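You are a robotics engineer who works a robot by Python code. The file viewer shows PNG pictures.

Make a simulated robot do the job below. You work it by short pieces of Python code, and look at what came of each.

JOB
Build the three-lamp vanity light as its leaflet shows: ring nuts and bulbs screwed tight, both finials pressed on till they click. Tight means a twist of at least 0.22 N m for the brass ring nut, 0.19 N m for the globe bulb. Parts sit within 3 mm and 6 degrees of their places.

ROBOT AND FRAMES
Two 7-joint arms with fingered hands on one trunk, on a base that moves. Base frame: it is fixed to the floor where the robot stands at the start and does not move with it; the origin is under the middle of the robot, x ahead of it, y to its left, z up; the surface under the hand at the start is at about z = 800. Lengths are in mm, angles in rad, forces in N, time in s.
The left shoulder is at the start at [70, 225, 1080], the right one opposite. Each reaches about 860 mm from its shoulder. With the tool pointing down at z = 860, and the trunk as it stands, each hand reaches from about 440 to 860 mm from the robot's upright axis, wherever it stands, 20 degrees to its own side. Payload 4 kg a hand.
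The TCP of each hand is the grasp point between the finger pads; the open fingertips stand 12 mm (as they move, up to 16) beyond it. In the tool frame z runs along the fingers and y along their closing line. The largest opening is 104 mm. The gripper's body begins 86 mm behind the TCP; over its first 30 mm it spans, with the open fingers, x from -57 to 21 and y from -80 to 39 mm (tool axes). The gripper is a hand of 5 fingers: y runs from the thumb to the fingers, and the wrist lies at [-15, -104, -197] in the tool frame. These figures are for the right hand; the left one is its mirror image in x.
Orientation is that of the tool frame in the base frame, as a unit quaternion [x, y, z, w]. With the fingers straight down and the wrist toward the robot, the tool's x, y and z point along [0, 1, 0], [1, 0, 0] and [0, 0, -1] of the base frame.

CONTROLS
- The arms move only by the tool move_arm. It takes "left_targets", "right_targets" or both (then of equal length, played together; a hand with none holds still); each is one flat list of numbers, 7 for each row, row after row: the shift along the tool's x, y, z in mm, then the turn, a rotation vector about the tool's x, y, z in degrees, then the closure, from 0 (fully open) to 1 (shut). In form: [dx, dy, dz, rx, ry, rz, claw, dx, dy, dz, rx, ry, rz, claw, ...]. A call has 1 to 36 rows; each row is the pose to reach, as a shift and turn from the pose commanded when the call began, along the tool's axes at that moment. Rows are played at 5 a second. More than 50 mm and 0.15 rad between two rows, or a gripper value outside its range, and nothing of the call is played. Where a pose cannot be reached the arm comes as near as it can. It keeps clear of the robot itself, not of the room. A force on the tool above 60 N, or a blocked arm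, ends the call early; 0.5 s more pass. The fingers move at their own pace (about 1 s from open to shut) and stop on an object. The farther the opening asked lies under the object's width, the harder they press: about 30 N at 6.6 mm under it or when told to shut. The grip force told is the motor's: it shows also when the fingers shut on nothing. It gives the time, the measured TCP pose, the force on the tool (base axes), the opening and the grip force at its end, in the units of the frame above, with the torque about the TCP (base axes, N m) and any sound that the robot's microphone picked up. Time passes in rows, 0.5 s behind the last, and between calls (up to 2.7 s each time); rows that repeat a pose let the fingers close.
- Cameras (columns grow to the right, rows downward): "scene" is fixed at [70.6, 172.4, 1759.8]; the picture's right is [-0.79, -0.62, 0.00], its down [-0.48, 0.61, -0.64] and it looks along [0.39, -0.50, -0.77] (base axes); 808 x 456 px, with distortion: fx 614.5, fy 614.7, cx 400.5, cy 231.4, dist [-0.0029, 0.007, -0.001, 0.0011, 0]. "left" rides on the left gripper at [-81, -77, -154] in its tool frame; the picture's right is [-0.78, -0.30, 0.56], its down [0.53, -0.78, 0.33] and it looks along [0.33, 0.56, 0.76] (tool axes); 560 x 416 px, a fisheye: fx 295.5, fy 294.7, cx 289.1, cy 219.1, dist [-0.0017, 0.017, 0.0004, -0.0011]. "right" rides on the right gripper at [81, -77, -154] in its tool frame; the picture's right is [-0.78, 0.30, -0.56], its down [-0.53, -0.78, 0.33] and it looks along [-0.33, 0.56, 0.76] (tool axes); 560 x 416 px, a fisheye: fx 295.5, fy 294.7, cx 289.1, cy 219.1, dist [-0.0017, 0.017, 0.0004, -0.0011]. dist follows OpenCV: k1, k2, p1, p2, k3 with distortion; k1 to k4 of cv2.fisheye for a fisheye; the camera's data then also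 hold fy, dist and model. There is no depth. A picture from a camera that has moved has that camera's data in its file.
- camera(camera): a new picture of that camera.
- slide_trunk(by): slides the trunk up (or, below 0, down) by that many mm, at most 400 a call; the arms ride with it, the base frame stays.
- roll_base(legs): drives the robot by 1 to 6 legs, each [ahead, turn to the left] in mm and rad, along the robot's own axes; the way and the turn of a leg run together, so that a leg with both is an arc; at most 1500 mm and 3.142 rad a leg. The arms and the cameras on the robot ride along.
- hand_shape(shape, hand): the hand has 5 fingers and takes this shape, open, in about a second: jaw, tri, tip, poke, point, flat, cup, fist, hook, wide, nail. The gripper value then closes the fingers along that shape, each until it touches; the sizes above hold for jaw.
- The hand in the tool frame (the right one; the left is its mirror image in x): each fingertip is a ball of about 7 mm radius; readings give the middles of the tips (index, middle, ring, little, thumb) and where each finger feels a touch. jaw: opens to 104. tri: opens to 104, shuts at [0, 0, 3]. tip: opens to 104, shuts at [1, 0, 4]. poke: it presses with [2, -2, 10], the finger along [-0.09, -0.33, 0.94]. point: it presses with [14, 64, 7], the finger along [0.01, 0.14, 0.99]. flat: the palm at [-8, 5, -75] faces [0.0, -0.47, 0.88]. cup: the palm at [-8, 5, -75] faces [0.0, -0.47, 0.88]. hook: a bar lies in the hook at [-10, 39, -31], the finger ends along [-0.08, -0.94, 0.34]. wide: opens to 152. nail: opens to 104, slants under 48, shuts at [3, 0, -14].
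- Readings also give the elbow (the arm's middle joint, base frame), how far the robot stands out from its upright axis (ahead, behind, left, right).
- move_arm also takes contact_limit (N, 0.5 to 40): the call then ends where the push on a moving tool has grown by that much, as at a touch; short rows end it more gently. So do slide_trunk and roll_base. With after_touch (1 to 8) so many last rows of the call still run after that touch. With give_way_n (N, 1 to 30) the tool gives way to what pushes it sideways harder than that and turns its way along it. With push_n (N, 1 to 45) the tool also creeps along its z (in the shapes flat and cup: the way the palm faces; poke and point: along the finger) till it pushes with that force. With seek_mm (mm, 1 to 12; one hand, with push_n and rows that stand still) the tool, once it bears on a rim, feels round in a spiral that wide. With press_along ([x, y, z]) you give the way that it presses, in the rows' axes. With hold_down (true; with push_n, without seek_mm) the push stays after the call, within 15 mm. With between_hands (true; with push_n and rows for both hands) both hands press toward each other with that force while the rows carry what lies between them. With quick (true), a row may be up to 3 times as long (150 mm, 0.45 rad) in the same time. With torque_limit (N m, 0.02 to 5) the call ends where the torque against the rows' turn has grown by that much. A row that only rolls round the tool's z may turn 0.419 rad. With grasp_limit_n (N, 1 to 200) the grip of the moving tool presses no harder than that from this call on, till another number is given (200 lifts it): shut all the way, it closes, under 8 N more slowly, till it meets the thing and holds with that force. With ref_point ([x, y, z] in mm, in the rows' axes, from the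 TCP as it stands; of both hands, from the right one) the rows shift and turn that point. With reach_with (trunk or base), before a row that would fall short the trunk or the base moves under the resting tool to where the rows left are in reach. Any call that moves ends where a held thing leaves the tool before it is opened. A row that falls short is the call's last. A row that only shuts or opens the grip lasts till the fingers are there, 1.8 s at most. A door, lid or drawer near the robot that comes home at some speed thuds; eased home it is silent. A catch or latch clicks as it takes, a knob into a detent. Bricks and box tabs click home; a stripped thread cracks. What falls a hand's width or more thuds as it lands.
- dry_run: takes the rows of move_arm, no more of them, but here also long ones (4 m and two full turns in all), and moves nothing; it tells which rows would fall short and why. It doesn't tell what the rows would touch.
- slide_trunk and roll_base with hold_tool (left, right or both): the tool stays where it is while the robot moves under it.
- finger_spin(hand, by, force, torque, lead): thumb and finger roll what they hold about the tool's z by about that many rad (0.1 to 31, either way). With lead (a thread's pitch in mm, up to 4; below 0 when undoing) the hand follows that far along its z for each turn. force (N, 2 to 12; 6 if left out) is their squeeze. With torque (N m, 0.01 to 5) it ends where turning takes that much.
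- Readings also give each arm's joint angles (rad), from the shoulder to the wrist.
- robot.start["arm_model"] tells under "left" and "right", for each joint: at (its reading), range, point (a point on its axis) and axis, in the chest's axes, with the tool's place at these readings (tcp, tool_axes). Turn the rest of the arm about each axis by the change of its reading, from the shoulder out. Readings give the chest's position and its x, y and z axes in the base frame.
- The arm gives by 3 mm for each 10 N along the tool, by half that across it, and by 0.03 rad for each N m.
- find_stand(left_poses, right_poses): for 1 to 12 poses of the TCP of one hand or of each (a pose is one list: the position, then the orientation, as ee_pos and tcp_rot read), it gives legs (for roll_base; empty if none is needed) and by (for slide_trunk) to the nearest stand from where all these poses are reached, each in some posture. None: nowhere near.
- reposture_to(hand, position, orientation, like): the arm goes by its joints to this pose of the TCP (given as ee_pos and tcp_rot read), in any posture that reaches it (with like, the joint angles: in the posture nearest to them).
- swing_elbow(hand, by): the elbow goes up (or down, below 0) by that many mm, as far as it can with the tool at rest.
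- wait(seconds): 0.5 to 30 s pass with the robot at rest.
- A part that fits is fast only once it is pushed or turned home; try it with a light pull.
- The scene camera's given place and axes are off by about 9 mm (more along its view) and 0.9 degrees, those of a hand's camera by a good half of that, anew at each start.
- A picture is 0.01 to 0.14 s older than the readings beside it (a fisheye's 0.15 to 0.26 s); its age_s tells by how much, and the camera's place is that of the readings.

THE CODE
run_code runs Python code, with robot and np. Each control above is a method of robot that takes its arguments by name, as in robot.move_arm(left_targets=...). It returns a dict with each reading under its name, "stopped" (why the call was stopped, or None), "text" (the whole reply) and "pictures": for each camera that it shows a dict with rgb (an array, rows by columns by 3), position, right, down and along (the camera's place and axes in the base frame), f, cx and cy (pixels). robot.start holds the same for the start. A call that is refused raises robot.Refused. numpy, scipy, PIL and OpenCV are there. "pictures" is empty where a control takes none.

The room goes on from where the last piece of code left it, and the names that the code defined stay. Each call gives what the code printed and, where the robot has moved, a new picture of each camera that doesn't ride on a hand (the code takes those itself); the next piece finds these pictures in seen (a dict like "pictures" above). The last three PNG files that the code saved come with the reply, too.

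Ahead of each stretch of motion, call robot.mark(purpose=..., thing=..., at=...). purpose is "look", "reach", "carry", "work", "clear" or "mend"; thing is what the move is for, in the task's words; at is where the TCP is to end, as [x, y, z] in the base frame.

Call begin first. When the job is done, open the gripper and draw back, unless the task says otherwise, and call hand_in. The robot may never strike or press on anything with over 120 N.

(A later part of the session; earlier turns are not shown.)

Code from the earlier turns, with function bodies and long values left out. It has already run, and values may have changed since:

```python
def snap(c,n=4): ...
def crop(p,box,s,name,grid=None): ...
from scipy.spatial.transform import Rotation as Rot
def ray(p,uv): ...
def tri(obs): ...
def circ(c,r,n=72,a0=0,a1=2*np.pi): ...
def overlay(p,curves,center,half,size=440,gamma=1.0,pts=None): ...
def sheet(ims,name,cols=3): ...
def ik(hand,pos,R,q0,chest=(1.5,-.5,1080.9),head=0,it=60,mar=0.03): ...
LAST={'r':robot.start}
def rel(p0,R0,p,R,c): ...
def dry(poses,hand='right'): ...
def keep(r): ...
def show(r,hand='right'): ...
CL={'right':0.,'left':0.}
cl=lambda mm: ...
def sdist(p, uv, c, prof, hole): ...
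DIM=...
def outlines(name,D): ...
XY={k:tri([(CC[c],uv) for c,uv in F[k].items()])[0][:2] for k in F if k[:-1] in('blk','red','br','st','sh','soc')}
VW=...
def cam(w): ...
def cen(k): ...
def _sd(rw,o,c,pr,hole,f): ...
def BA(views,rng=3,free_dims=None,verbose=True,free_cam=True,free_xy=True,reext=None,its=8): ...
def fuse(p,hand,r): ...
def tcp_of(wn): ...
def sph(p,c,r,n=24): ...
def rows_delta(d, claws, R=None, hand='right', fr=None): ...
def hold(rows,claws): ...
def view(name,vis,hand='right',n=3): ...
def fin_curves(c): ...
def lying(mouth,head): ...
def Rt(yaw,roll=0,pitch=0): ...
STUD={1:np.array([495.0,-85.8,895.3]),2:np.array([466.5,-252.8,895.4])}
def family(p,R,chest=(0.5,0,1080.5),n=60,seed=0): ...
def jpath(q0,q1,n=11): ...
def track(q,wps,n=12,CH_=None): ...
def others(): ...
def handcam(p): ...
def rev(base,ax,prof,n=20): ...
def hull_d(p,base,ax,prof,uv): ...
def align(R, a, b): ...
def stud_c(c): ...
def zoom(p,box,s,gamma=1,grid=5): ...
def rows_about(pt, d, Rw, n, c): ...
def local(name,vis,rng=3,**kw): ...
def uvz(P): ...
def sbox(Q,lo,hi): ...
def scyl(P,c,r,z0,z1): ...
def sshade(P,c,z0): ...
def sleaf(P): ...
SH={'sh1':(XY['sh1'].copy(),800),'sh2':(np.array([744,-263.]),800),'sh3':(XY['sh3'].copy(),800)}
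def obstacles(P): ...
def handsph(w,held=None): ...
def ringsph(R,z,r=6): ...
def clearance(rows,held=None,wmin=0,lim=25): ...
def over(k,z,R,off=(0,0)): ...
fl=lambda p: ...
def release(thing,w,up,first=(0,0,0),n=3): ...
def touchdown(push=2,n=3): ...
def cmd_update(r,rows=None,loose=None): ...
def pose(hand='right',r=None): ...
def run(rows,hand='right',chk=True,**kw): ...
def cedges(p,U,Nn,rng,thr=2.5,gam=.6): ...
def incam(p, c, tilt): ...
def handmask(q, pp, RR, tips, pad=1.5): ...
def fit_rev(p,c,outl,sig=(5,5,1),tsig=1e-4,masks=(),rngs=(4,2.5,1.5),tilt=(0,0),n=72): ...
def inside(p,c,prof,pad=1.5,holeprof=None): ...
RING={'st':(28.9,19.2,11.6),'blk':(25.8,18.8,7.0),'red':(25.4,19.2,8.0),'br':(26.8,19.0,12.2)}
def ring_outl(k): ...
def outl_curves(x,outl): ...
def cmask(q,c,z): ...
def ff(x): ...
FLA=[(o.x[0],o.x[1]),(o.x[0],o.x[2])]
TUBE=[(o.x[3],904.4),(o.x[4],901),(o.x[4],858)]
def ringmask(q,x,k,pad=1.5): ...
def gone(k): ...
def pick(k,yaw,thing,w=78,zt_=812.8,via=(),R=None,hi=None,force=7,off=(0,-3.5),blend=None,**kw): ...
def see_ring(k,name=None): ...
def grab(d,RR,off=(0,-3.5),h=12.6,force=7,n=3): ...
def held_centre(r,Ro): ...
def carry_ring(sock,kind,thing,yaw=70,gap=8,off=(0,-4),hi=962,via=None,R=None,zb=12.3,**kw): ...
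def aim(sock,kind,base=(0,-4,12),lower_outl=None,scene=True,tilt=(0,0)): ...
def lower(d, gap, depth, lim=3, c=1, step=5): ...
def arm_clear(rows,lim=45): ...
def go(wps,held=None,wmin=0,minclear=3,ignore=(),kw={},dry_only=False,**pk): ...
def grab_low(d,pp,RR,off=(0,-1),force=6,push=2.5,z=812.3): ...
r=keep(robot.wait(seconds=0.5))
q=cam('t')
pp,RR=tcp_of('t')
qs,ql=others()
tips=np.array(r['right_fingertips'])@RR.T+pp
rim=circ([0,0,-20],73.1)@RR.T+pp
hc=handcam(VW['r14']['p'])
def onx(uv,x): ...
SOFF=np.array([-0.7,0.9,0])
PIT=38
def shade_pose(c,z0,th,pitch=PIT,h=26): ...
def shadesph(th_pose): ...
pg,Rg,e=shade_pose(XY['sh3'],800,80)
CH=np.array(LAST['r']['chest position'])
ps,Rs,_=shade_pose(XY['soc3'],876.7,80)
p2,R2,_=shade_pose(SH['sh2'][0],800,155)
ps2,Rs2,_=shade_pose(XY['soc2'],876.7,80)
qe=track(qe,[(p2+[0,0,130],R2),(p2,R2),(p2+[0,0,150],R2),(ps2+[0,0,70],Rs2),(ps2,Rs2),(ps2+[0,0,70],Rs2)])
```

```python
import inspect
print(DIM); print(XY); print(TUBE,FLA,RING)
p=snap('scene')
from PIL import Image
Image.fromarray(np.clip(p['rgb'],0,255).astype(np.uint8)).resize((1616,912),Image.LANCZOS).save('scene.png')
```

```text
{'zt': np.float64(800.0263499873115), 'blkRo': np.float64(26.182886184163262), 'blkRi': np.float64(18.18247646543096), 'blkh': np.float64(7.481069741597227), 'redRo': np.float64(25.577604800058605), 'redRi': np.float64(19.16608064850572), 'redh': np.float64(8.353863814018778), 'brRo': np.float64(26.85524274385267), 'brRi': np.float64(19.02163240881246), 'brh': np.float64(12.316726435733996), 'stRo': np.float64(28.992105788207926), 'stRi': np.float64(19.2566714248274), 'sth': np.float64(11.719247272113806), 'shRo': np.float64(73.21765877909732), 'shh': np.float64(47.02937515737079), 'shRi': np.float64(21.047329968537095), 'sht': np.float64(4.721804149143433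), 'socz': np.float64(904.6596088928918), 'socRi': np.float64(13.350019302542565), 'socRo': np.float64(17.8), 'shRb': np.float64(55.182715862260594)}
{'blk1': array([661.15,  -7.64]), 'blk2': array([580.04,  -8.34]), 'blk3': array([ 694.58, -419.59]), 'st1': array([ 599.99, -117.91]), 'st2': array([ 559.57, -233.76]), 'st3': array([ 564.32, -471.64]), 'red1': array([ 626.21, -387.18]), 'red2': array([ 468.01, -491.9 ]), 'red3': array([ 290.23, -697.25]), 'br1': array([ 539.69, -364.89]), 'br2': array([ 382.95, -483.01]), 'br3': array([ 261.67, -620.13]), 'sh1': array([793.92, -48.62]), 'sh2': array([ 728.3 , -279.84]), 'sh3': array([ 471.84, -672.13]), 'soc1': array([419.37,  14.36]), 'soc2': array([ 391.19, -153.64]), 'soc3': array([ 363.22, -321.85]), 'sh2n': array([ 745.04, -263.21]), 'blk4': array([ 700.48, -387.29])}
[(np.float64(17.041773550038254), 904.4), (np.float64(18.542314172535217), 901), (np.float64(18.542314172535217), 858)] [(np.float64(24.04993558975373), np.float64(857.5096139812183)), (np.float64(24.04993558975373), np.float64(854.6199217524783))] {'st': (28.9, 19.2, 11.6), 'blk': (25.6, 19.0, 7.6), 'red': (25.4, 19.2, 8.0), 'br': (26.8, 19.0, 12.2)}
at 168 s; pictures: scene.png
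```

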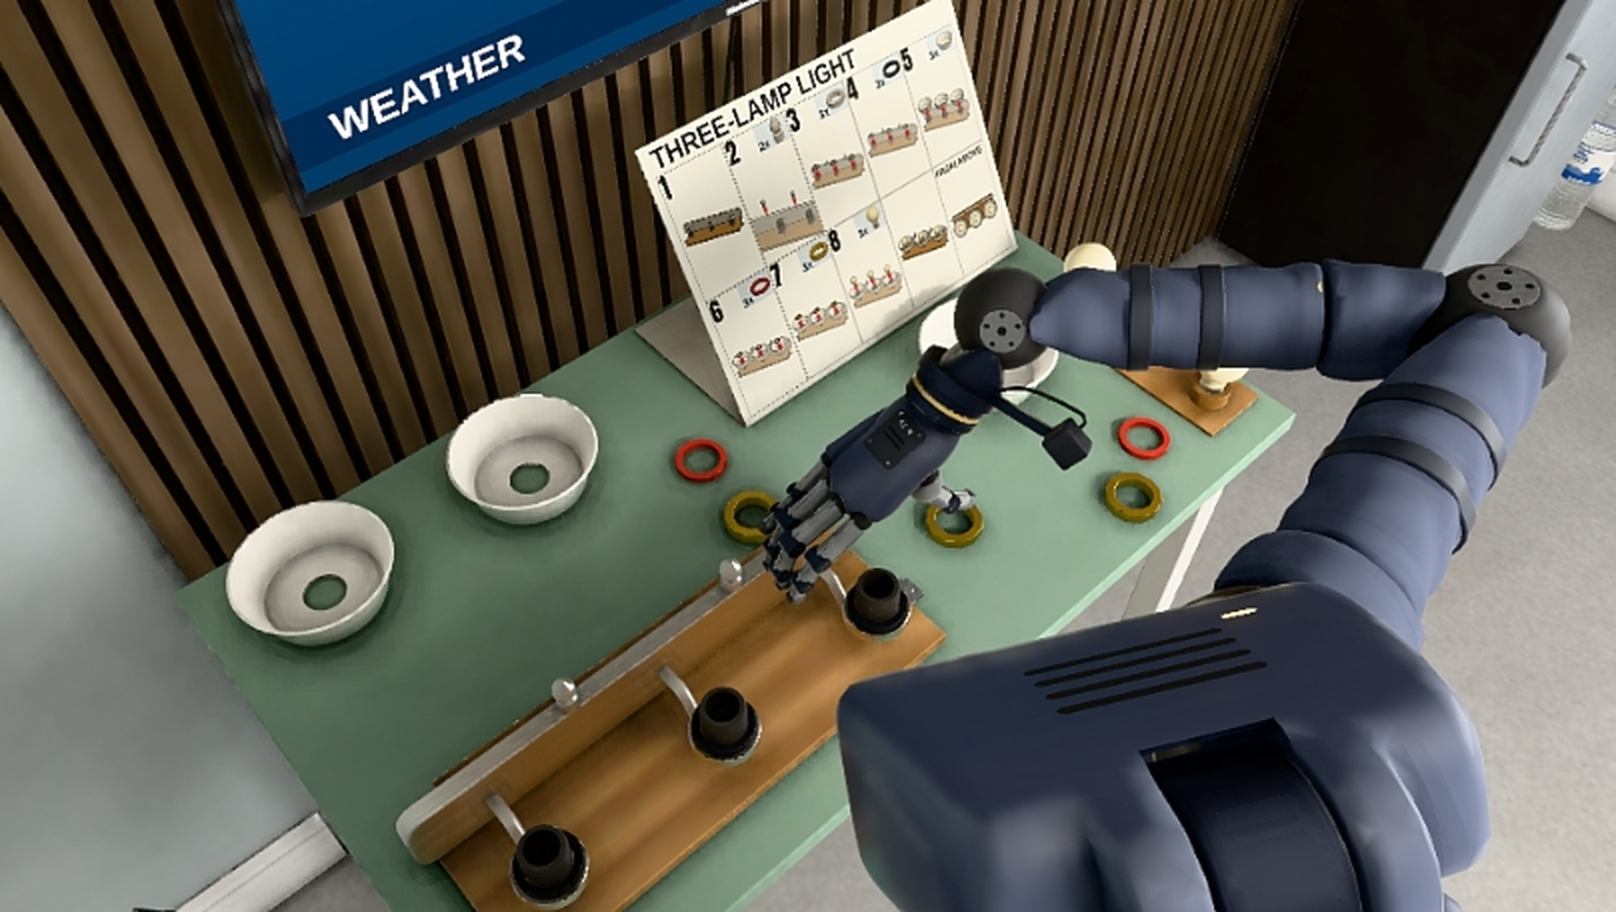

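```python
print(PIT, CL, pose(), CH)
print({k:v for k,v in LAST['r'].items() if k not in('text','pictures')})
```

```text
38 {'right': 0, 'left': 0.0} (array([ 363.72, -318.82,  954.  ]), array([[-0.94,  0.34, -0.  ],
       [ 0.34,  0.94, -0.  ],
       [-0.  , -0.  , -1.  ]])) [   1.1    0.7 1176.2]
{'stopped': None, 'clock': 168.2, 'left_ee_pos': [489.5, 244.8, 965.6], 'left_tcp_rot': [0.913, 0.246, 0.085, 0.313], 'left_force': [0.6, -1.5, -0.2], 'left_mean force': [0.12, -0.12, 0.15], 'left_wrist_torque': [-0.02, -0.01, -0.01], 'left_opening': 103.6, 'left_grip_force': 0.0, 'left_shape': 'jaw', 'left_fingertips': [[-6.3, 57.8, 2.8], [11.5, 58.9, 5.0], [28.4, 60.5, 0.5], [42.5, 56.8, -18.6], [-0.3, -59.0, 1.3]], 'left_joint angles': [0.267, 1.3, -0.454, 1.894, 2.494, -0.63, -1.339], 'left_elbow': [113.0, 540.4, 1089.2], 'right_ee_pos': [363.3, -318.6, 954.1], 'right_tcp_rot': [0.172, 0.985, 0.0, 0.0], 'right_force': [0.1, 0.4, -0.6], 'right_mean force': [-0.27, -0.05, -0.12], 'right_wrist_torque': [-0.03, 0.03, -0.01], 'right_opening': 151.5, 'right_grip_force': 0.1, 'right_shape': 'wide', 'right_fingertips': [[5.9, 82.3, -15.4], [-11.3, 82.2, -13.0], [-26.4, 82.8, -17.5], [-46.1, 77.1, -37.6], [0.4, -82.4, -14.6]], 'right_joint angles': [0.696, 1.682, -0.841, 2.164, 2.065, -0.951, -0.909], 'right_elbow': [64.4, -553.8, 1201.3], 'trunk travel left (down, up)': [-672.0, 268.0], 'robot x, y, heading': [0.2, 0.2, 0.001], 'stands out': [554.0, 270.0, 614.0, 623.0], 'chest position': [1.1, 0.7, 1176.2], 'chest axes': [[1.0, 0.0, -0.0001], [0.0, 1.0, 0.0], [0.0001, 0.0, 1.0]]}
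at 168 s; pictures: none, as the robot has not moved
```

```python
c,z0=SH['sh3']
pg,Rg,e=shade_pose(c,z0,80)
print(pg,e)
pre=pg+e*45
wps=[(pre+[0,20,62],Rg,cl(30)),(pre,Rg,cl(26)),(pg,Rg,cl(26))]
rows=go(wps,blend=[60,25,0],dry_only=True,c0=0)
```

```text
[ 483.43 -606.36  827.83] [0.06 0.35 0.93]
11 rows; clearance {'sh3': (6.7, 11, [0.0, -20.0, 3.0])} arm {} elbow to [ 201. -512. 1080.] [ 0.85  1.1  -0.85  1.08  1.26 -1.48 -1.52]
(True, 'every row is in reach')
at 168 s; pictures: scene
```

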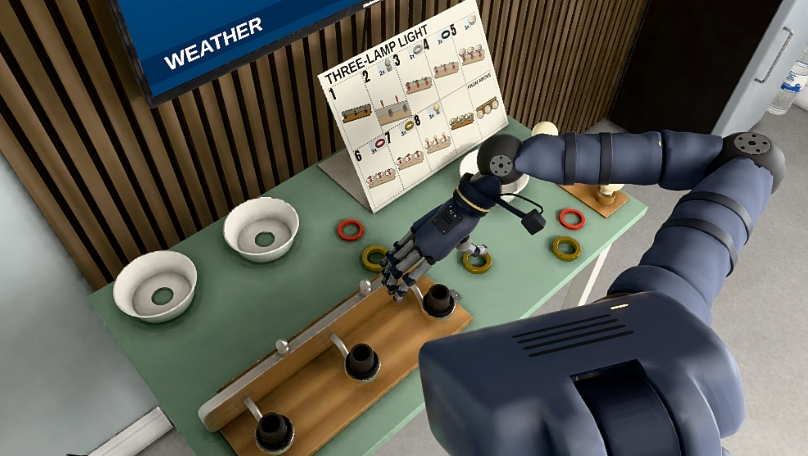

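```python
robot.mark(purpose='reach',thing='shade',at=fl(pg))
r=keep(robot.hand_shape(shape='tri',hand='right')); cmd_update(r,[[0]*7]); CL['right']=0; show(r)
r=go(wps,blend=[60,25,0])
```

```text
t 169.2 stopped: None | pos [ 363.3 -318.7  954.1] yaw 70.2 z [ 0.  0. -1.] | F [0.5, -1.1, 0.0] T [0.0, -0.03, 0.04] | open 102.4 grip 0.0
    right_fingertips: [[8.2, 59.3, 2.0], [-9.3, 59.7, 2.7], [-25.7, -7.1, -50.2], [-36.5, -8.2, -56.2], [-0.5, -61.7, 0.8]]
11 rows; clearance {'sh3': (6.7, 11, [0.0, -20.0, 3.0])} arm {} elbow to [ 201. -512. 1080.] [ 0.85  1.1  -0.85  1.08  1.26 -1.48 -1.52]
t 171.8 stopped: None | pos [ 483.2 -606.1  826.8] yaw 79.7 z [-0.11 -0.61 -0.79] | F [0.0, 0.1, 0.2] T [-0.04, -0.01, 0.03] | open 25.0 grip 0.1
    right_fingertips: [[9.4, 19.1, 4.3], [-9.0, 20.1, 3.7], [-25.2, -6.8, -55.3], [-36.6, -7.9, -62.3], [0.0, -21.9, 2.7]]
    right joints allow a turn about the tool's z of: [4.712, -1.571]
   q [0.873, 1.112, -0.881, 1.079, 1.274, -1.475, -1.511] elbow [201.6, -512.5, 1080.1]
at 172 s; pictures: scene
```

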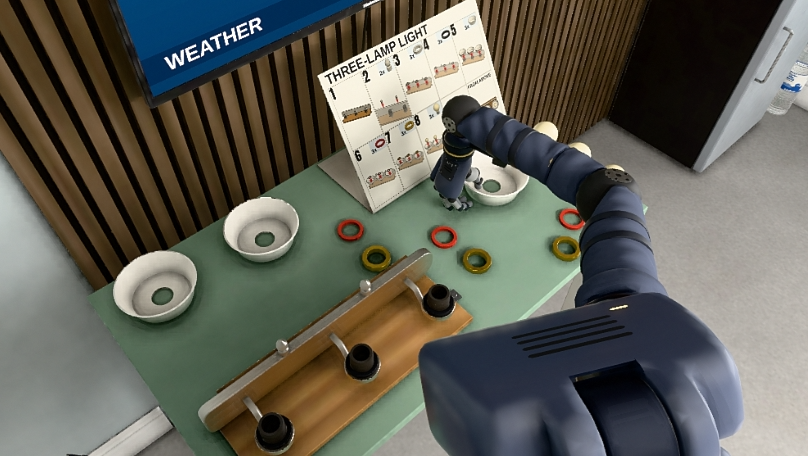

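```python
q=view('sh3a',[]); q=cam('sh3a'); pp,RR=tcp_of('sh3a')
Image.fromarray(q['rgb']).resize((1120,832),Image.BICUBIC).save('b.png')
print(outlines('sh3',DIM))
tips=LAST['r']['right_fingertips']; hm=handmask(q,pp,RR,tips)
SHO=[([(73.2,46.5)],False),([(20.8,.3),(20.8,3.5)],True)]
x,E,m_=fit_rev(q,np.r_[SH['sh3'][0],800],SHO,sig=(4,4,.5),masks=[hm],rngs=(5,3,2,1.5))
print(x,m_,pp)
overlay(q,outl_curves(x,SHO),x[:3]+[0,0,25],150,900,gamma=1,pts=E).save('a.png')
```

```text
[([(np.float64(73.21765877909732), np.float64(47.02937515737079)), (np.float64(55.182715862260594), 1)], False, 'lum'), ([(np.float64(21.047329968537095), 0), (np.float64(21.047329968537095), np.float64(4.721804149143433))], True, 'lum')]
[ 470.76 -671.78  800.27   -0.     -0.  ] 0.274437825062429 [ 482.54 -606.69  826.98]
at 172 s; pictures: b.png, a.png
```

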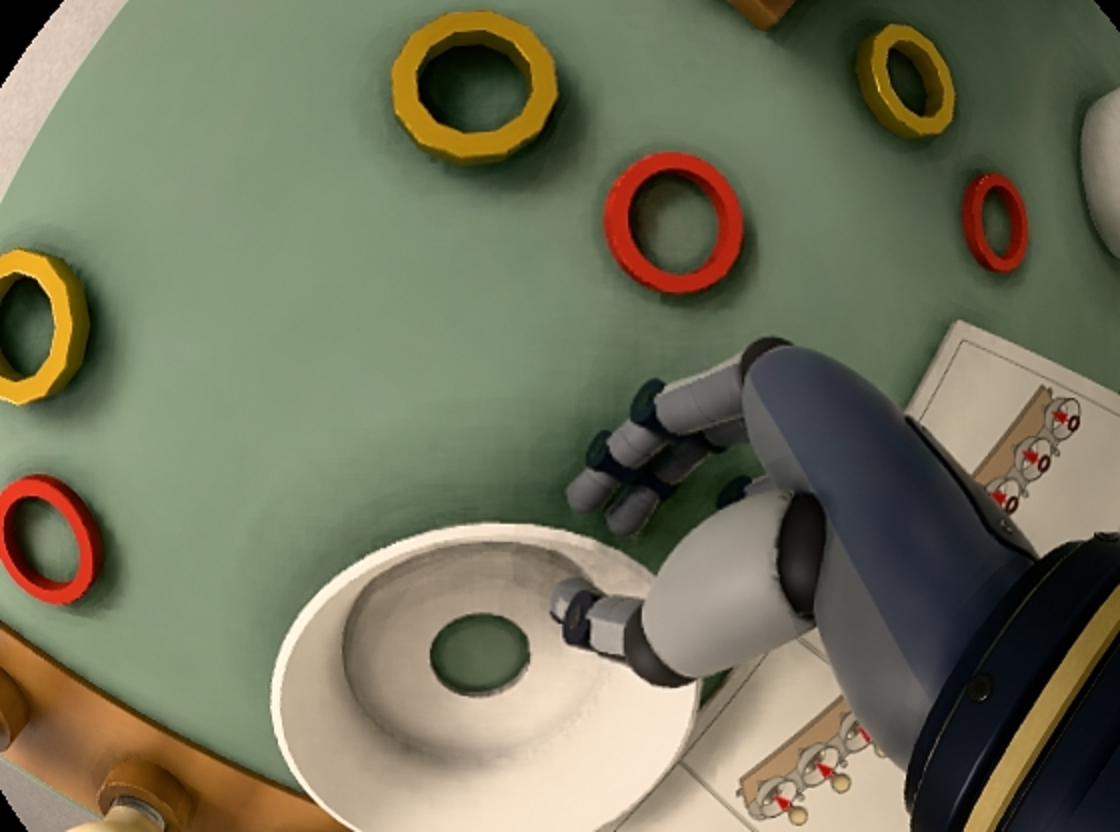

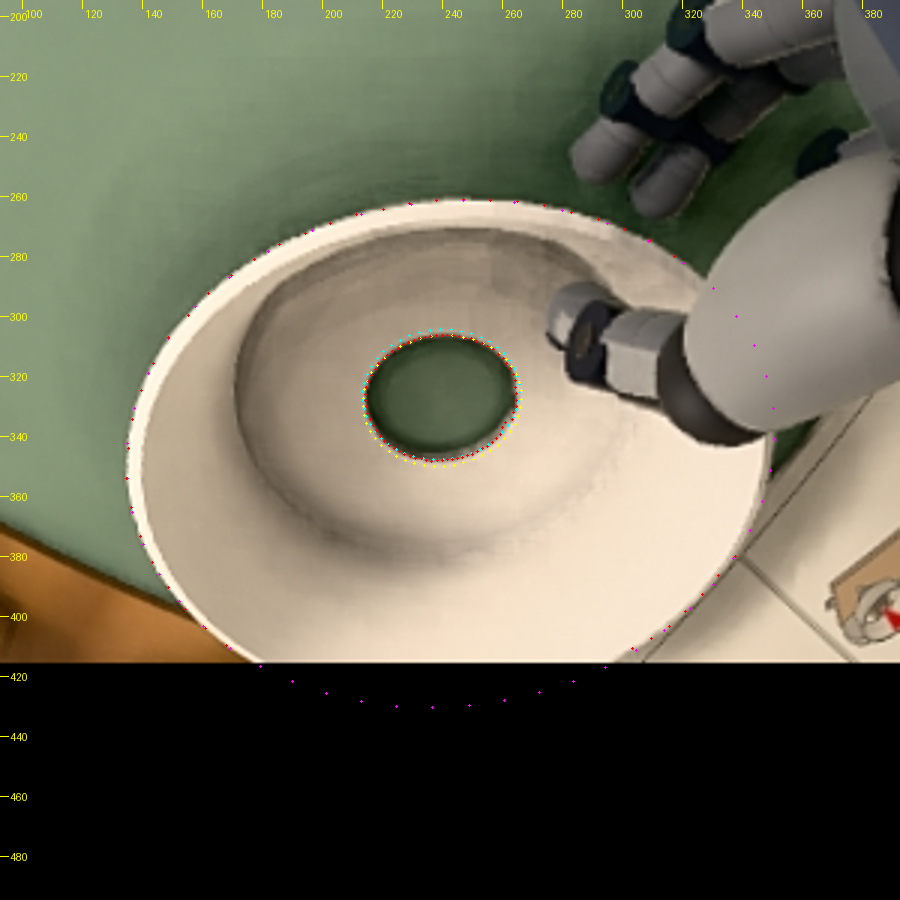

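```python
r=run([[0,0,0,0,0,0,1]]*2,grasp_limit_n=7)
print(r['right_touch'])
```

```text
t 173.3 stopped: None | pos [ 483.7 -607.8  827.8] yaw 79.5 z [-0.11 -0.61 -0.79] | F [0.3, -2.1, 1.8] T [0.0, -0.03, -0.01] | open 0.2 grip 6.5
    right_fingertips: [[7.9, 4.9, 4.6], [-9.1, 5.3, 3.2], [-25.4, -6.4, -57.7], [-36.2, -7.7, -64.2], [0.3, -9.4, 3.6]]
    right_touch: [[8.4, 1.3, 6.6], [-8.5, 0.3, 5.5], -, -, [-0.6, -5.1, 1.1]]
    right joints allow a turn about the tool's z of: [4.712, -1.571]
[[8.4, 1.3, 6.6], [-8.5, 0.3, 5.5], None, None, [-0.6, -5.1, 1.1]]
at 173 s; pictures: scene
```

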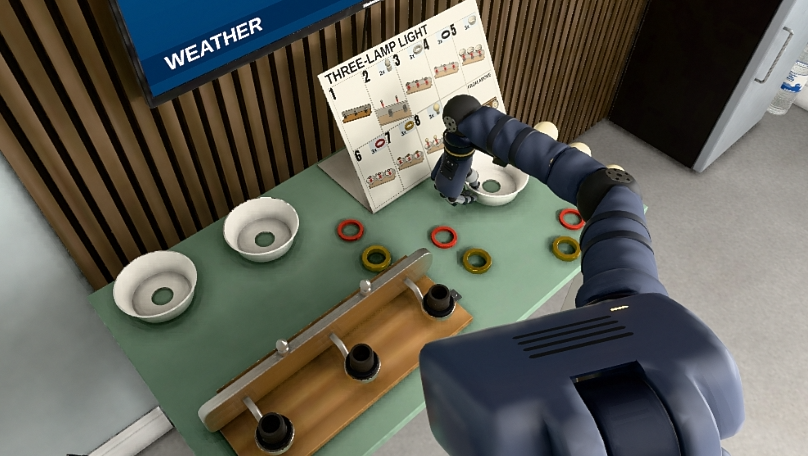

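```python
robot.mark(purpose='carry',thing='shade',at=fl(pose()[0]+[0,0,22]))
r=run(rows_delta([0,0,22],[1]*5,fr=[0,.08,.3,.7,1]),grasp_limit_n=18)
```

```text
t 174.8 stopped: None | pos [ 483.4 -607.5  848.9] yaw 79.6 z [-0.11 -0.6  -0.79] | F [0.5, 0.2, -2.3] T [0.16, -0.02, -0.01] | open 0.2 grip 17.6
    right_fingertips: [[7.2, 5.0, 3.4], [-10.6, 4.4, 3.0], [-25.6, -3.8, -65.8], [-37.2, -5.0, -71.9], [-0.8, -8.6, 2.7]]
    right_touch: [[6.5, 1.3, 5.3], [-8.9, 2.0, 8.0], -, -, [-0.9, -5.0, 0.6]]
    right joints allow a turn about the tool's z of: [4.712, -1.571]
at 175 s; pictures: scene
```

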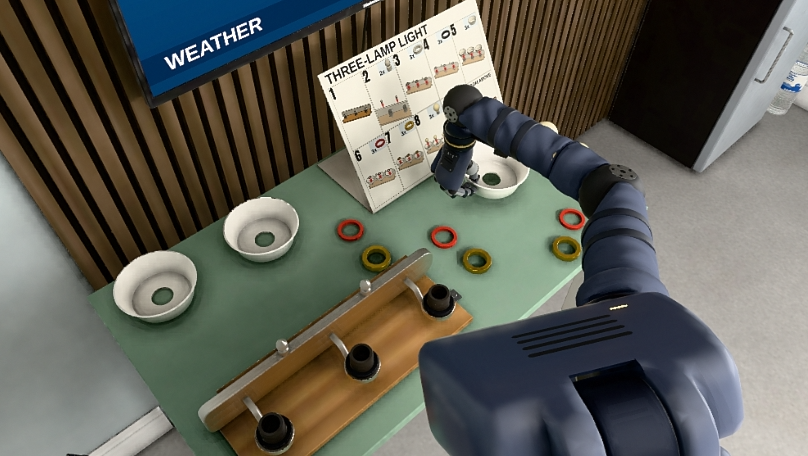

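```python
SHO=[([(73.2,46.5)],False),([(20.3,.3),(20.3,3.2)],True)]
def see_shade(c0,tilt=(0,0),tsig=.08,masks=(),name='t',sig=(4,4,4)):
    view(name,[]); q=cam(name); pp,RR=tcp_of(name)
    if name=='t': del VW['t']
    hm=handmask(q,pp,RR,LAST['r']['right_fingertips'],pad=4)
    x,E,m_=fit_rev(q,c0,SHO,sig=sig,tsig=tsig,masks=[hm]+list(masks),rngs=(9,6,3,2,1.5),tilt=tilt,n=120)
    print('shade',x[:3],'tilt',np.degrees(x[3:]),'res %.2f'%m_,'tcp',pp,'in tool',RR.T@(x[:3]-pp))
    return x,E,q,pp,RR,hm
x,E,q,pp,RR,hm=see_shade(np.r_[470.8,-671.8,820])
qs,ql=others()
xs,Es,ms=fit_rev(qs,x[:3],SHO,sig=(4,4,4),tsig=.08,rngs=(4,2.5,1.5),tilt=x[3:]); print(xs[:3],np.degrees(xs[3:]),ms)
sheet([overlay(q,outl_curves(x,SHO),x[:3]+[0,0,25],150,700,gamma=1,pts=E),overlay(qs,outl_curves(x,SHO),x[:3]+[0,0,25],60,700,pts=Es)],'a.png',2)
```

```text
shade [ 473.65 -670.52  821.86] tilt [-0.62 -0.22] res 0.38 tcp [ 483.42 -606.69  849.39] in tool [ -1.75 -34.17  61.3 ]
[ 475.17 -671.27  820.64] [ 2.3  -0.29] 0.19056393681917222
at 175 s; pictures: a.png
```

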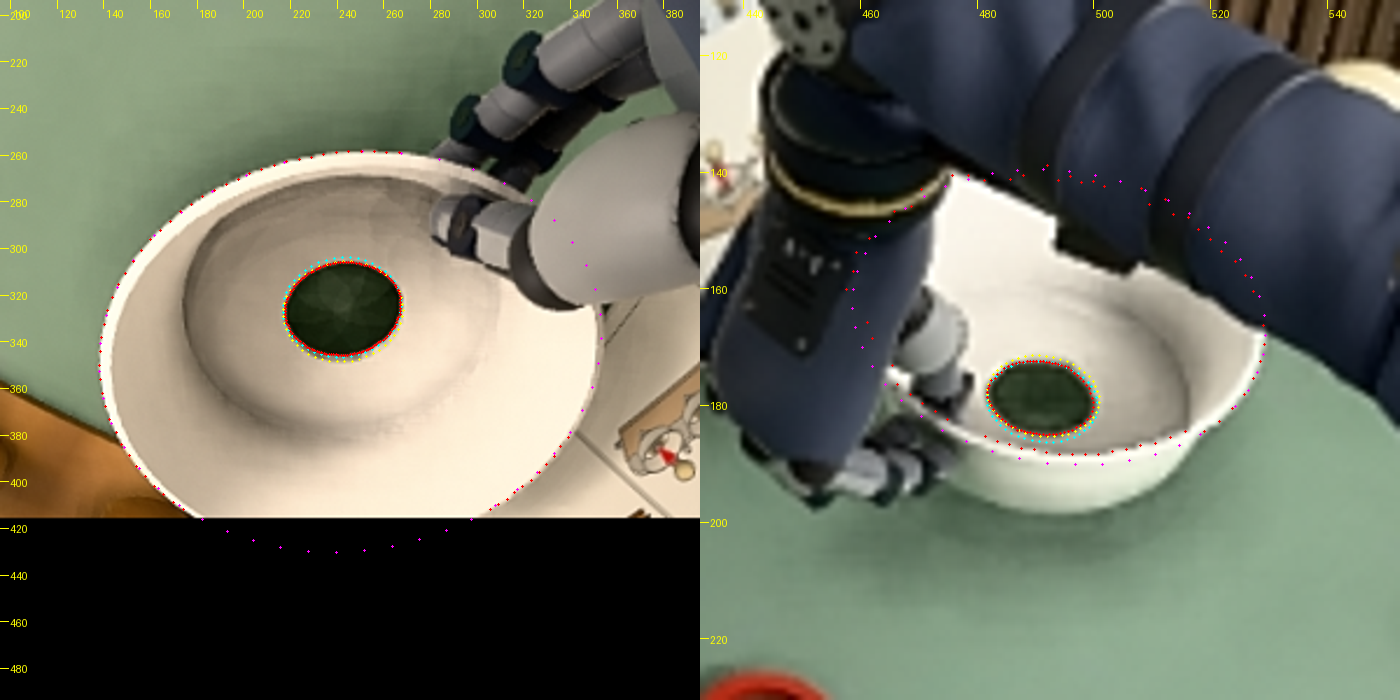

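```python
def carry_shade(key,sock,x,pp,RR,th=80,gap=8,hi=930,via=None,dry_only=False,**kw):
    b=RR.T@(x[:3]-pp); R=Rt(th,0,PIT)
    held=shadesph((pp,RR,x[:3])); old=SH.pop(key,None)
    tgt=np.r_[XY[sock],904.4+gap]+SOFF-R@b; p0,R0_=pose(); dz=-(R@b)[2]
    wps=(via or [(np.r_[p0[:2],hi+dz],R0_,1)])+[(np.r_[tgt[:2],hi+dz],R,1),(tgt,R,1)]
    if not dry_only: robot.mark(purpose='carry',thing='shade',at=fl(tgt))
    HB['b']=b; HB['held']=held
    return go(wps,held=held,wmin=0,blend=[55]*(len(wps)-2)+[18,0],dry_only=dry_only,**{**dict(v=36,w=.11,ease=(3,3)),**kw})
HB={}
rows=carry_shade('sh3','soc3',x,pp,RR,dry_only=True)
```

```text
16 rows; clearance {} arm {} elbow to [ 250. -480. 1066.] [ 0.97  0.93 -0.92  2.21  1.36 -1.91 -0.27]
(True, 'every row is in reach')
at 175 s; pictures: scene
```

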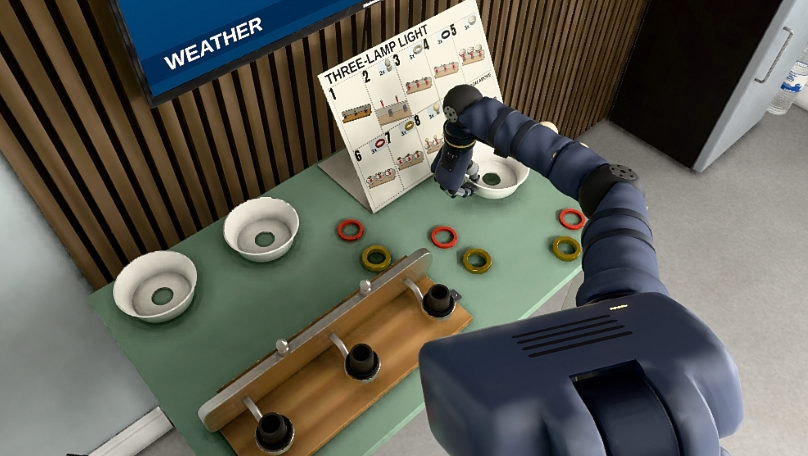

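```python
r=carry_shade('sh3','soc3',x,pp,RR)
```

```text
16 rows; clearance {} arm {} elbow to [ 250. -480. 1066.] [ 0.97  0.93 -0.92  2.21  1.36 -1.91 -0.27]
t 178.4 stopped: None | pos [ 371.9 -255.5  941.1] yaw 79.8 z [-0.11 -0.6  -0.79] | F [0.0, -1.3, -3.1] T [0.15, -0.02, -0.03] | open 0.2 grip 17.6
    right_fingertips: [[8.2, 5.5, 3.7], [-12.5, 3.6, 0.9], [-25.6, -3.8, -65.8], [-37.2, -5.0, -71.9], [0.7, -9.6, 2.9]]
    right_touch: [[9.5, 0.2, 6.5], [-11.0, -0.9, 7.4], -, -, [1.6, -4.5, 2.4]]
    right joints allow a turn about the tool's z of: [2.793, -3.142]
   q [1.138, 0.99, -1.127, 2.211, 1.422, -1.784, -0.237] elbow [253.7, -489.5, 1104.4]
at 178 s; pictures: scene
```

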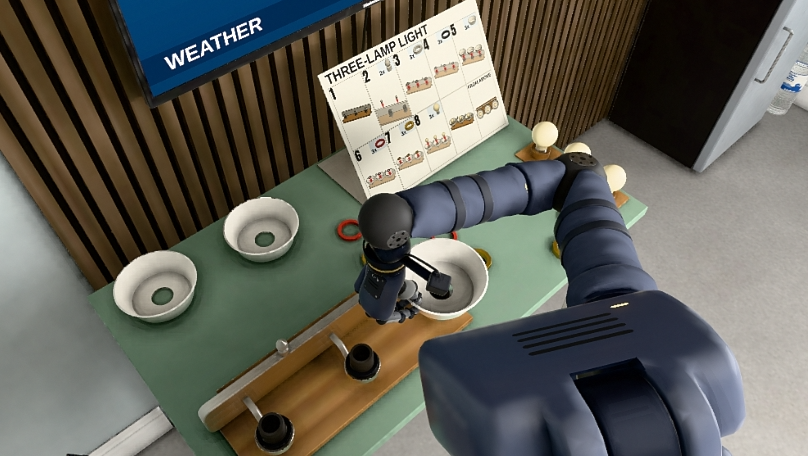

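```python
def aim_shade(sock,tilt=(0,0)):
    p0,R0_=pose()
    x,E,q,pp,RR,hm=see_shade(p0+R0_@HB['b'],tilt=tilt)
    s0=np.r_[XY[sock],0]+SOFF
    qq=incam(q,x[:3],x[3:])
    outside=lambda uv: sdist(qq,uv,np.zeros(3),SHO[1][0],True)>-1.5
    xt,Et,mt=fit_rev(q,s0,[(TUBE,False),([(13.3,904.4)],False)],sig=(4,4,.01),masks=[hm,outside],rngs=(5,3,2,1.5))
    a=x[:2]-q['position'][:2]; a/=np.linalg.norm(a); b=np.array([-a[1],a[0]]); out={}
    for nm,x_,m_,n_ in (('tube',xt,mt,len(Et)),('map',s0,0,0)):
        dd=x_[:2]-x[:2]; out[nm]=dd; print(f'  socket-hole by {nm}',dd,'along %.1f across %.1f res %.2f n %d'%(dd@a,dd@b,m_,n_))
    ims=[overlay(q,outl_curves(x,SHO)+outl_curves(xt,[(TUBE[:1],0),([(13.3,904.4)],0)]),x[:3],45,640,gamma=.45,pts=np.vstack([E,Et]))]
    qs,ql=others()
    for nm,q_,hf in (('scene',qs,62),('left',ql,90)):
        try:
            x_,E_,m_=fit_rev(q_,x[:3]-SOFF,SHO if nm=='scene' else [([(73.2,46.5),(55,1)],False)],sig=(3,3,2),tsig=.03,masks=[handmask(q_,pp-SOFF,RR,LAST['r']['right_fingertips'],pad=8)],rngs=(2.5,1.5),tilt=x[3:],n=120)
            dd=XY[sock]-x_[:2]; out[nm]=dd; print(f'  socket-hole by {nm}',dd,'along %.1f across %.1f res %.2f n %d z %.1f'%(dd@a,dd@b,m_,len(E_),x_[2]),np.degrees(x_[3:]))
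            ims.append(overlay(q_,outl_curves(x_,SHO)+[circ(np.r_[XY[sock],904.4],17)],x[:3]+[0,0,15],hf,640,gamma=.6,pts=E_))
        except Exception as ex: print(nm,ex)
    ims.append(Image.fromarray(q['rgb']).resize((640,475)))
    sheet(ims,'a.png',2); out.update(x=x,pp=pp,RR=RR,a=a,b=b); return out
A=aim_shade('soc3')
```

```text
shade [ 360.45 -323.08  912.74] tilt [-2.91  2.45] res 0.31 tcp [ 371.46 -255.75  941.41] in tool [ -1.1  -36.12  64.58]
  socket-hole by tube [2.77 2.25] along -0.5 across 3.5 res 0.12 n 58
  socket-hole by map [2.07 2.13] along -0.8 across 2.9 res 0.00 n 0
  socket-hole by scene [2.89 0.72] along 0.8 across 2.9 res 0.23 n 183 z 913.8 [-1.6  1.7]
  socket-hole by left [2.31 2.94] along -1.4 across 3.5 res 0.20 n 66 z 915.2 [-4.6   4.14]
at 178 s; pictures: a.png
```

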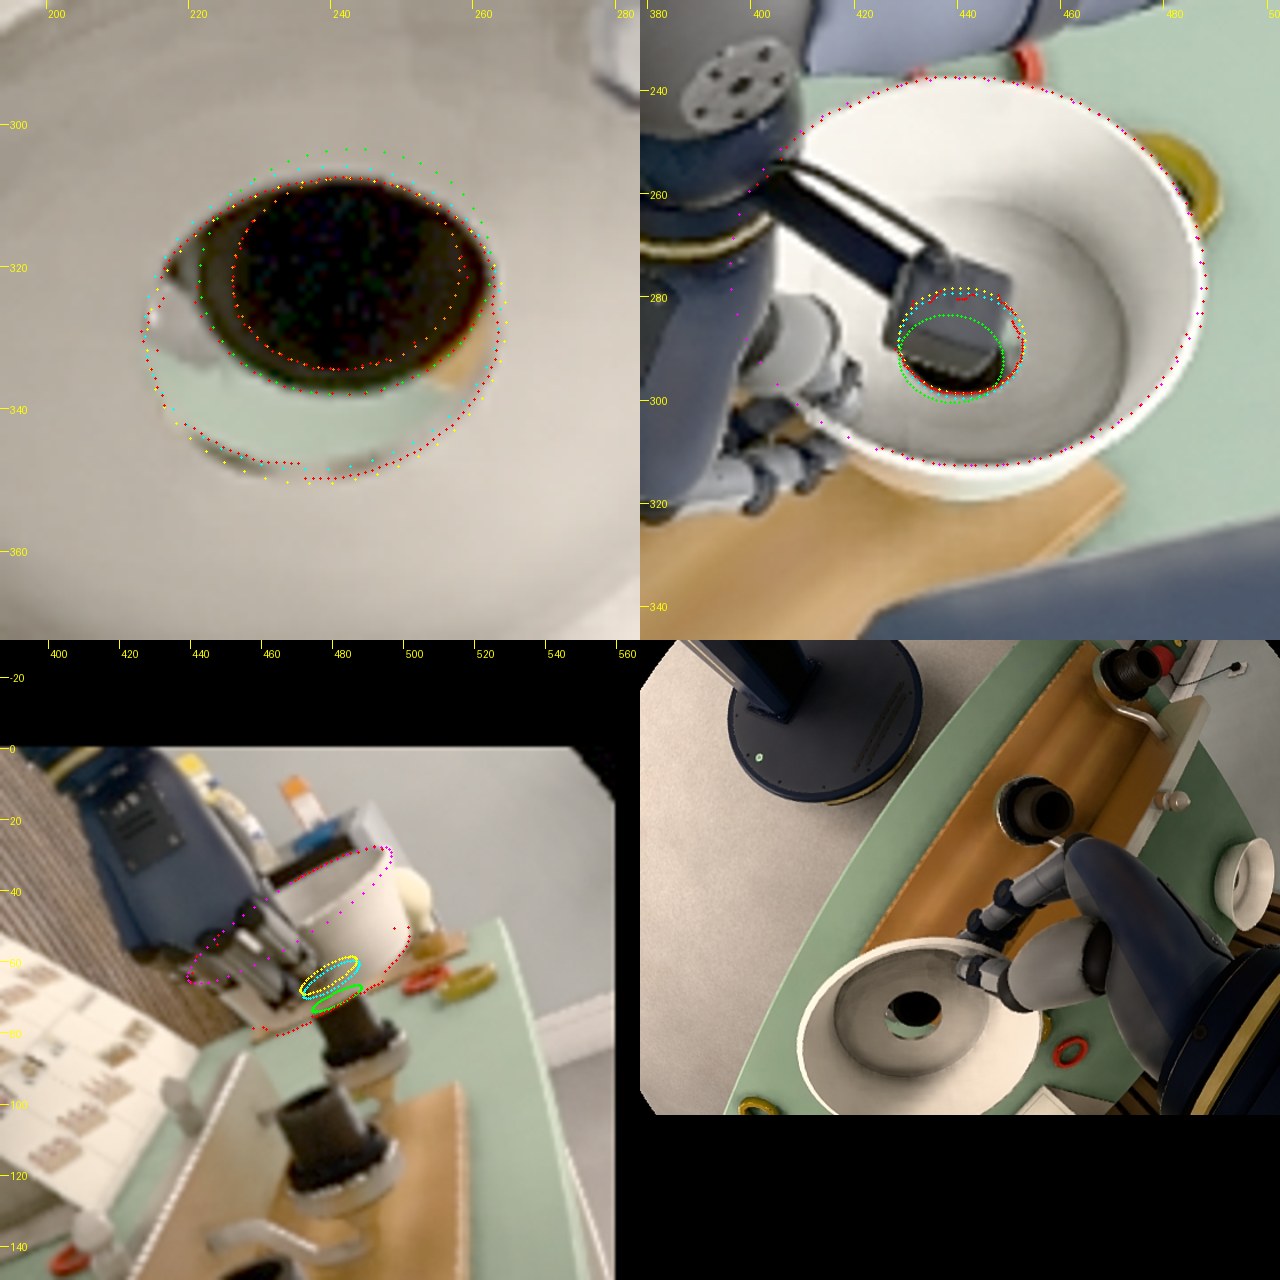

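```python
def lower_shade(A,d,tilt,lim=3,seat=876.7,over=3):
    p0,R0_=pose(); pt=A['x'][:3]+(p0-A['pp']); gap=A['x'][2]-904.4; depth=A['x'][2]-seat+over
    rv=-np.radians([tilt[0],tilt[1],0]); z0=max(gap-4,1)
    zs=[z0*.5,z0]+list(np.arange(z0+3,gap+4,3)); zs+=list(np.arange(zs[-1]+5,depth-7,5))+list(np.arange(depth-6,depth+.1,2))
    rows=[]
    for i,z in enumerate(zs):
        f_=.7 if i==0 else 1; Ru=Rot.from_rotvec(rv*f_).as_matrix()
        rows.append(rel(p0,R0_,pt+np.array([d[0]*f_,d[1]*f_,-z])+Ru@(p0-pt),Ru@R0_,1))
    robot.mark(purpose='carry',thing='shade',at=fl(p0+R0_@np.array(rows[-1][:3])))
    print('TCP z expected at seat',(p0+R0_@np.array(rows[-1][:3]))[2]+over)
    return run(rows,contact_limit=lim)
r=lower_shade(A,(2.7,1.8),(-2.4,2.1))
```

```text
TCP z expected at seat 907.3211576965399
t 181.1 stopped: None | pos [ 373.5 -255.3  903.5] yaw 79.0 z [-0.07 -0.58 -0.81] | F [0.1, -0.3, -0.9] T [0.07, -0.01, 0.05] | open 0.2 grip 17.5
    right_fingertips: [[9.0, 3.7, 4.4], [-9.2, 4.1, 2.3], [-25.6, -3.8, -65.8], [-37.2, -5.0, -71.9], [0.0, -8.5, 2.8]]
    right_touch: [[8.9, -0.6, 4.3], [-8.0, -0.2, 5.8], -, -, [-0.1, -5.0, 0.9]]
    right joints allow a turn about the tool's z of: [2.618, -3.142]
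at 181 s; pictures: scene
```

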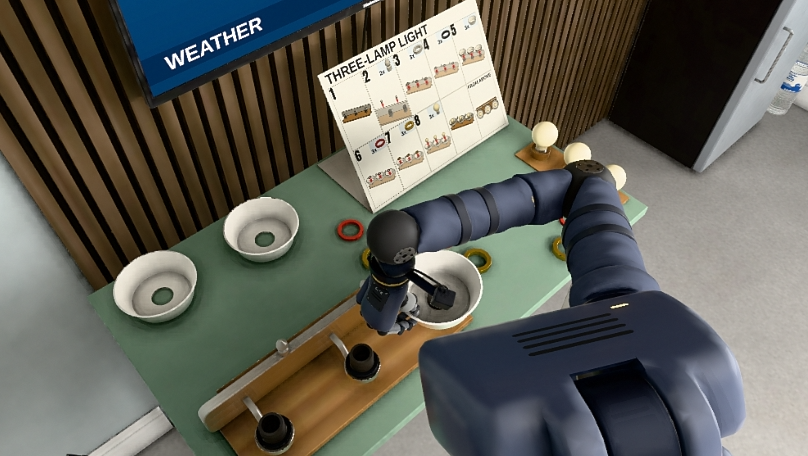

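```python
def chk_shade(sock):
    s0=np.r_[XY[sock],876.7]+SOFF
    q=view('t',[]); q=cam('t'); del VW['t']
    mk=inside(q,np.r_[s0[:2],0],[(18.5,904.4),(18.5,878)],pad=2.5)
    x,E,q,pp,RR,hm=see_shade(s0,masks=[mk],sig=(2,2,4))
    qs,ql=others()
    x_,E_,m_=fit_rev(qs,x[:3]-SOFF,[([(73.2,46.5),(55,1)],False)],sig=(1,1,3),tsig=.05,masks=[handmask(qs,pp-SOFF,RR,LAST['r']['right_fingertips'],pad=8)],rngs=(2.5,1.5),tilt=x[3:],n=120); print('scene',x_[:3],np.degrees(x_[3:]),m_)
    sheet([overlay(q,outl_curves(x,SHO),x[:3]+[0,0,25],130,640,gamma=1,pts=E),overlay(ql,outl_curves(np.r_[s0-SOFF,0,0],[([(73.2,46.5),(55,0)],False)]),s0+[0,0,15],70,640,gamma=.7)],'a.png',2)
    return x
x=chk_shade('soc3')
```

```text
shade [ 361.92 -320.02  879.61] tilt [-3.04  3.18] res 0.11 tcp [ 373.57 -255.26  904.37] in tool [  1.1  -39.12  58.41]
scene [ 360.85 -321.23  881.96] [-6.07  3.61] 0.1853970907192229
at 181 s; pictures: a.png
```

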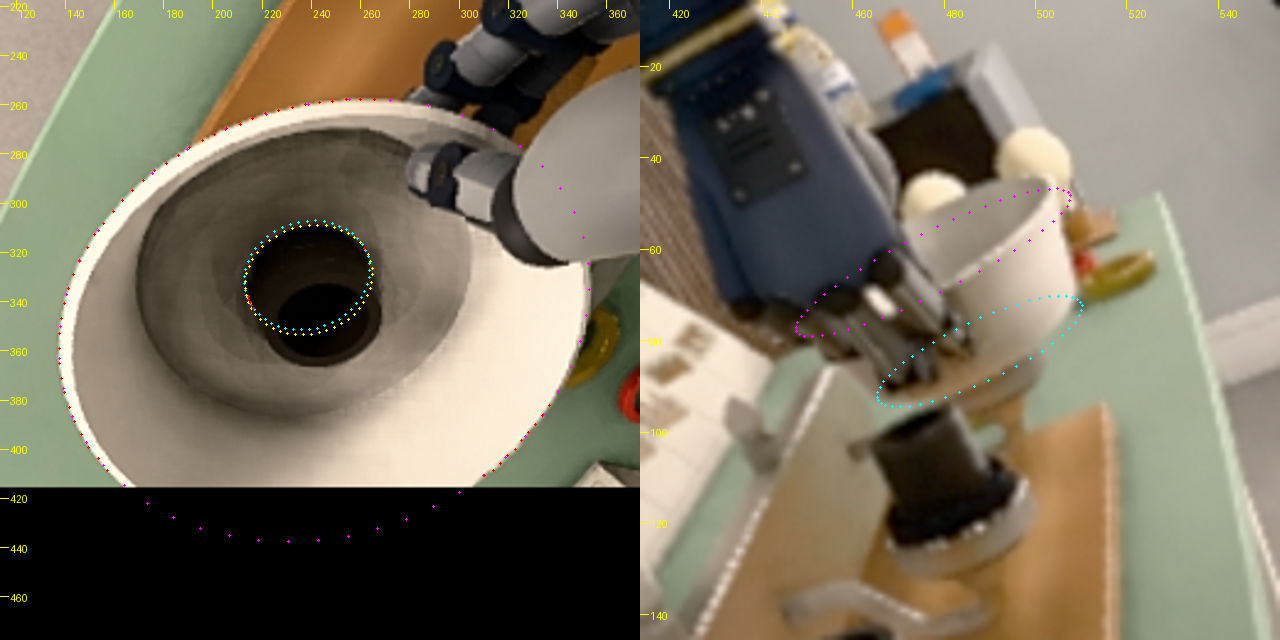

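```python
SH['sh3']=(XY['soc3'].copy(),876.7)
CH=np.array(LAST['r']['chest position']); q0=LAST['r']['right_joint angles']; print(CH,q0)
p0,R0_=pose(); _,_,e3=shade_pose(XY['soc3'],876.7,80)
for th in (110,125,140,155):
    pg,Rg,e=shade_pose(SH['sh2'][0],800,th); print('th',th)
    ps,Rs,_=shade_pose(XY['soc2'],876.7,80)
    track(q0,[(p0+e3*50,R0_),(pg+e*45+[0,0,70],Rg),(pg,Rg),(pg+[0,0,130],Rg),(ps+[0,0,55],Rs),(ps,Rs)])
print(robot.start['arm_model']['right'])
```

```text
[  -0.5   -0.2 1177.1] [1.047, 1.025, -1.154, 2.22, 1.316, -1.665, -0.276]
th 110
True [ 377. -238.  951.] [ 1.15  0.96 -1.1   2.22  1.43 -1.77 -0.21] elbow [ 260. -484. 1102.] wrist [ 390. -211. 1172.]
False [ 716. -185.  940.] [ 1.56 -0.2  -1.27  0.06  1.25 -1.5  -1.87] elbow [ 389. -141. 1181.] wrist [ 693.  -79. 1179.]
False [ 722. -200.  828.] [ 1.36 -0.07 -1.33  0.07  1.27 -1.37 -1.78] elbow [ 391. -183. 1113.] wrist [ 694. -160. 1049.]
False [ 722. -200.  958.] [ 1.56 -0.07 -1.36  0.07  1.33 -1.57 -1.78] elbow [ 397. -182. 1179.] wrist [ 707. -159. 1177.]
False [403. -88. 960.] [ 1.51 -0.37 -1.57  0.06  1.58 -1.9  -0.91] elbow [ 369.  -87. 1160.] wrist [ 658.   26. 1143.]
False [403. -88. 905.] [ 1.39 -0.37 -1.57  0.06  1.52 -1.79 -0.91] elbow [ 364.  -87. 1122.] wrist [ 649.   26. 1069.]
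th 125
True [ 377. -238.  951.] [ 1.15  0.96 -1.1   2.22  1.43 -1.77 -0.21] elbow [ 260. -484. 1102.] wrist [ 390. -211. 1172.]
True [ 697. -195.  940.] [ 1.46  0.17 -1.28  0.62  1.27 -1.63 -1.76] elbow [ 396. -263. 1145.] wrist [ 687. -154. 1160.]
False [ 706. -208.  828.] [ 1.35 -0.03 -1.29  0.13  1.25 -1.38 -2.02] elbow [ 392. -195. 1111.] wrist [ 695. -167. 1048.]
False [ 706. -208.  958.] [ 1.56 -0.06 -1.28  0.06  1.27 -1.59 -2.05] elbow [ 397. -185. 1180.] wrist [ 708. -166. 1178.]
False [403. -88. 960.] [ 1.51 -0.37 -1.57  0.06  1.58 -1.9  -0.91] elbow [ 369.  -87. 1160.] wrist [ 658.   26. 1143.]
False [403. -88. 905.] [ 1.39 -0.37 -1.57  0.06  1.52 -1.79 -0.91] elbow [ 364.  -87. 1122.] wrist [ 649.   26. 1069.]
th 140
True [ 377. -238.  951.] [ 1.15  0.96 -1.1   2.22  1.43 -1.77 -0.21] elbow [ 260. -484. 1102.] wrist [ 390. -211. 1172.]
True [ 681. -209.  940.] [ 1.42  0.33 -1.28  0.9   1.29 -1.66 -1.91] elbow [ 385. -314. 1135.] wrist [ 661. -173. 1160.]
True [ 693. -220.  828.] [ 1.28  0.24 -1.32  0.66  1.24 -1.45 -2.04] elbow [ 382. -285. 1089.] wrist [ 673. -183. 1048.]
True [ 693. -220.  958.] [ 1.46  0.3  -1.27  0.8   1.29 -1.68 -1.98] elbow [ 389. -305. 1148.] wrist [ 673. -183. 1178.]
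True [403. -88. 960.] [ 1.23  0.41 -1.18  1.94  1.36 -1.92  0.03] elbow [ 364. -340. 1081.] wrist [ 424.  -52. 1179.]
True [403. -88. 905.] [ 1.14  0.43 -1.26  1.93  1.24 -1.83 -0.  ] elbow [ 352. -346. 1056.] wrist [ 424.  -52. 1124.]
th 155
True [ 377. -238.  951.] [ 1.15  0.96 -1.1   2.22  1.43 -1.77 -0.21] elbow [ 260. -484. 1102.] wrist [ 390. -211. 1172.]
True [ 669. -227.  940.] [ 1.39  0.45 -1.27  1.07  1.31 -1.67 -2.13] elbow [ 371. -350. 1129.] wrist [ 640. -197. 1160.]
True [ 684. -234.  828.] [ 1.25  0.36 -1.32  0.85  1.25 -1.46 -2.24] elbow [ 370. -324. 1084.] wrist [ 655. -204. 1048.]
True [ 684. -234.  958.] [ 1.44  0.41 -1.27  0.96  1.31 -1.69 -2.19] elbow [ 377. -340. 1142.] wrist [ 655. -204. 1178.]
True [403. -88. 960.] [ 1.23  0.41 -1.18  1.94  1.36 -1.93  0.03] elbow [ 364. -340. 1081.] wrist [ 424.  -52. 1179.]
True [403. -88. 905.] [ 1.14  0.43 -1.25  1.93  1.24 -1.83 -0.01] elbow [ 352. -346. 1055.] wrist [ 424.  -52. 1124.]
{'at': [0.14957, 1.43326, 0.85102, 2.00137, 1.60675, -1.93941, 0.35029], 'range': [[-1.15192, 2.96706], [-0.40143, 2.56563], [-2.56563, 2.56563], [0.03491, 2.51327], [-2.86234, 2.86234], [-2.00713, 2.00713], [-3.00197, 3.00197]], 'point': [[69.8, -154.8, 0.1], [69.8, -224.8, 0.1], [71.9, -322.8, -13.3], [87.4, -553.7, -27.9], [140.2, -540.9, 57.5], [242.0, -473.4, 229.4], [275.1, -473.4, 185.4]], 'axis': [[0.0, -1.0, 0.0002], [-0.9888, 0.0, -0.1492], [0.0205, -0.9906, -0.1354], [-0.841, -0.0903, 0.5335], [0.4828, 0.3199, 0.8152], [0.2743, -0.9393, 0.2061], [0.6019, 0.0005, -0.7986]], 'slides': [False, False, False, False, False, False, False], 'tcp': [346.4, -458.3, 32.1], 'tool_axes': [[-0.0003, 1.0, 0.0004], [1.0, 0.0003, 0.0001], [0.0001, 0.0004, -1.0]]}
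at 181 s; pictures: none, as the robot has not moved
```

```python
def release_shade(th=80,up=48):
    p0,R0_=pose(); e=shade_pose(np.zeros(2),0,th)[2]
    robot.mark(purpose='clear',thing='shade',at=fl(p0+e*up))
    rows=[[0,0,0,0,0,0,cl(24)]]+rows_delta(e*up,[cl(26)]*3,fr=[.2,.6,1])
    print(clearance(np.array(rows)))
    return run(rows)
r=release_shade()
pg,Rg,e=shade_pose(SH['sh2'][0],800,142); pre=pg+e*45
p0,R0_=pose()
wps=[(np.r_[p0[:2]+[70,10],965],Rt(92,0,PIT),cl(26)),(pre+[-10,5,62],Rg,cl(26)),(pre,Rg,cl(26)),(pg,Rg,cl(26))]
robot.mark(purpose='reach',thing='shade',at=fl(pg))
r=go(wps,blend=[50,60,25,0])
```

```text
{'soc2': (np.float64(24.3), 1, [9.0, 36.0, -42.0]), 'soc3': (np.float64(23.5), 1, [0.0, -19.0, 3.0]), 'sh3': (np.float64(5.7), 1, [0.0, -19.0, 3.0])}
t 183.2 stopped: None | pos [ 374.1 -239.5  948.6] yaw 79.0 z [-0.08 -0.58 -0.81] | F [0.4, -0.2, 0.0] T [0.03, 0.02, 0.0] | open 26.3 grip 0.0
    right_fingertips: [[9.6, 20.4, 4.1], [-8.2, 20.5, 3.3], [-25.3, -7.4, -55.3], [-36.5, -8.5, -62.0], [0.3, -21.1, 2.7]]
    right joints allow a turn about the tool's z of: [2.793, -3.142]
13 rows; clearance {'sh3': (21.3, 1, [9.0, 20.0, 4.0]), 'sh2': (6.7, 13, [0.0, -20.0, 3.0])} arm {} elbow to [ 380. -291. 1088.] [ 1.27  0.26 -1.31  0.69  1.24 -1.45 -2.07]
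t 186.1 stopped: None | pos [ 692.2 -222.2  826.3] yaw 142.2 z [ 0.48 -0.38 -0.79] | F [-0.1, 0.3, 0.1] T [0.04, -0.02, -0.02] | open 26.3 grip 0.1
    right_fingertips: [[9.6, 20.4, 4.1], [-8.2, 20.5, 3.3], [-25.3, -7.4, -55.3], [-36.5, -8.5, -62.0], [-0.2, -20.3, 3.2]]
    right joints allow a turn about the tool's z of: [4.712, -0.524]
   q [1.278, 0.262, -1.325, 0.693, 1.246, -1.454, -2.063] elbow [381.1, -291.6, 1086.6]
at 186 s; pictures: scene
```

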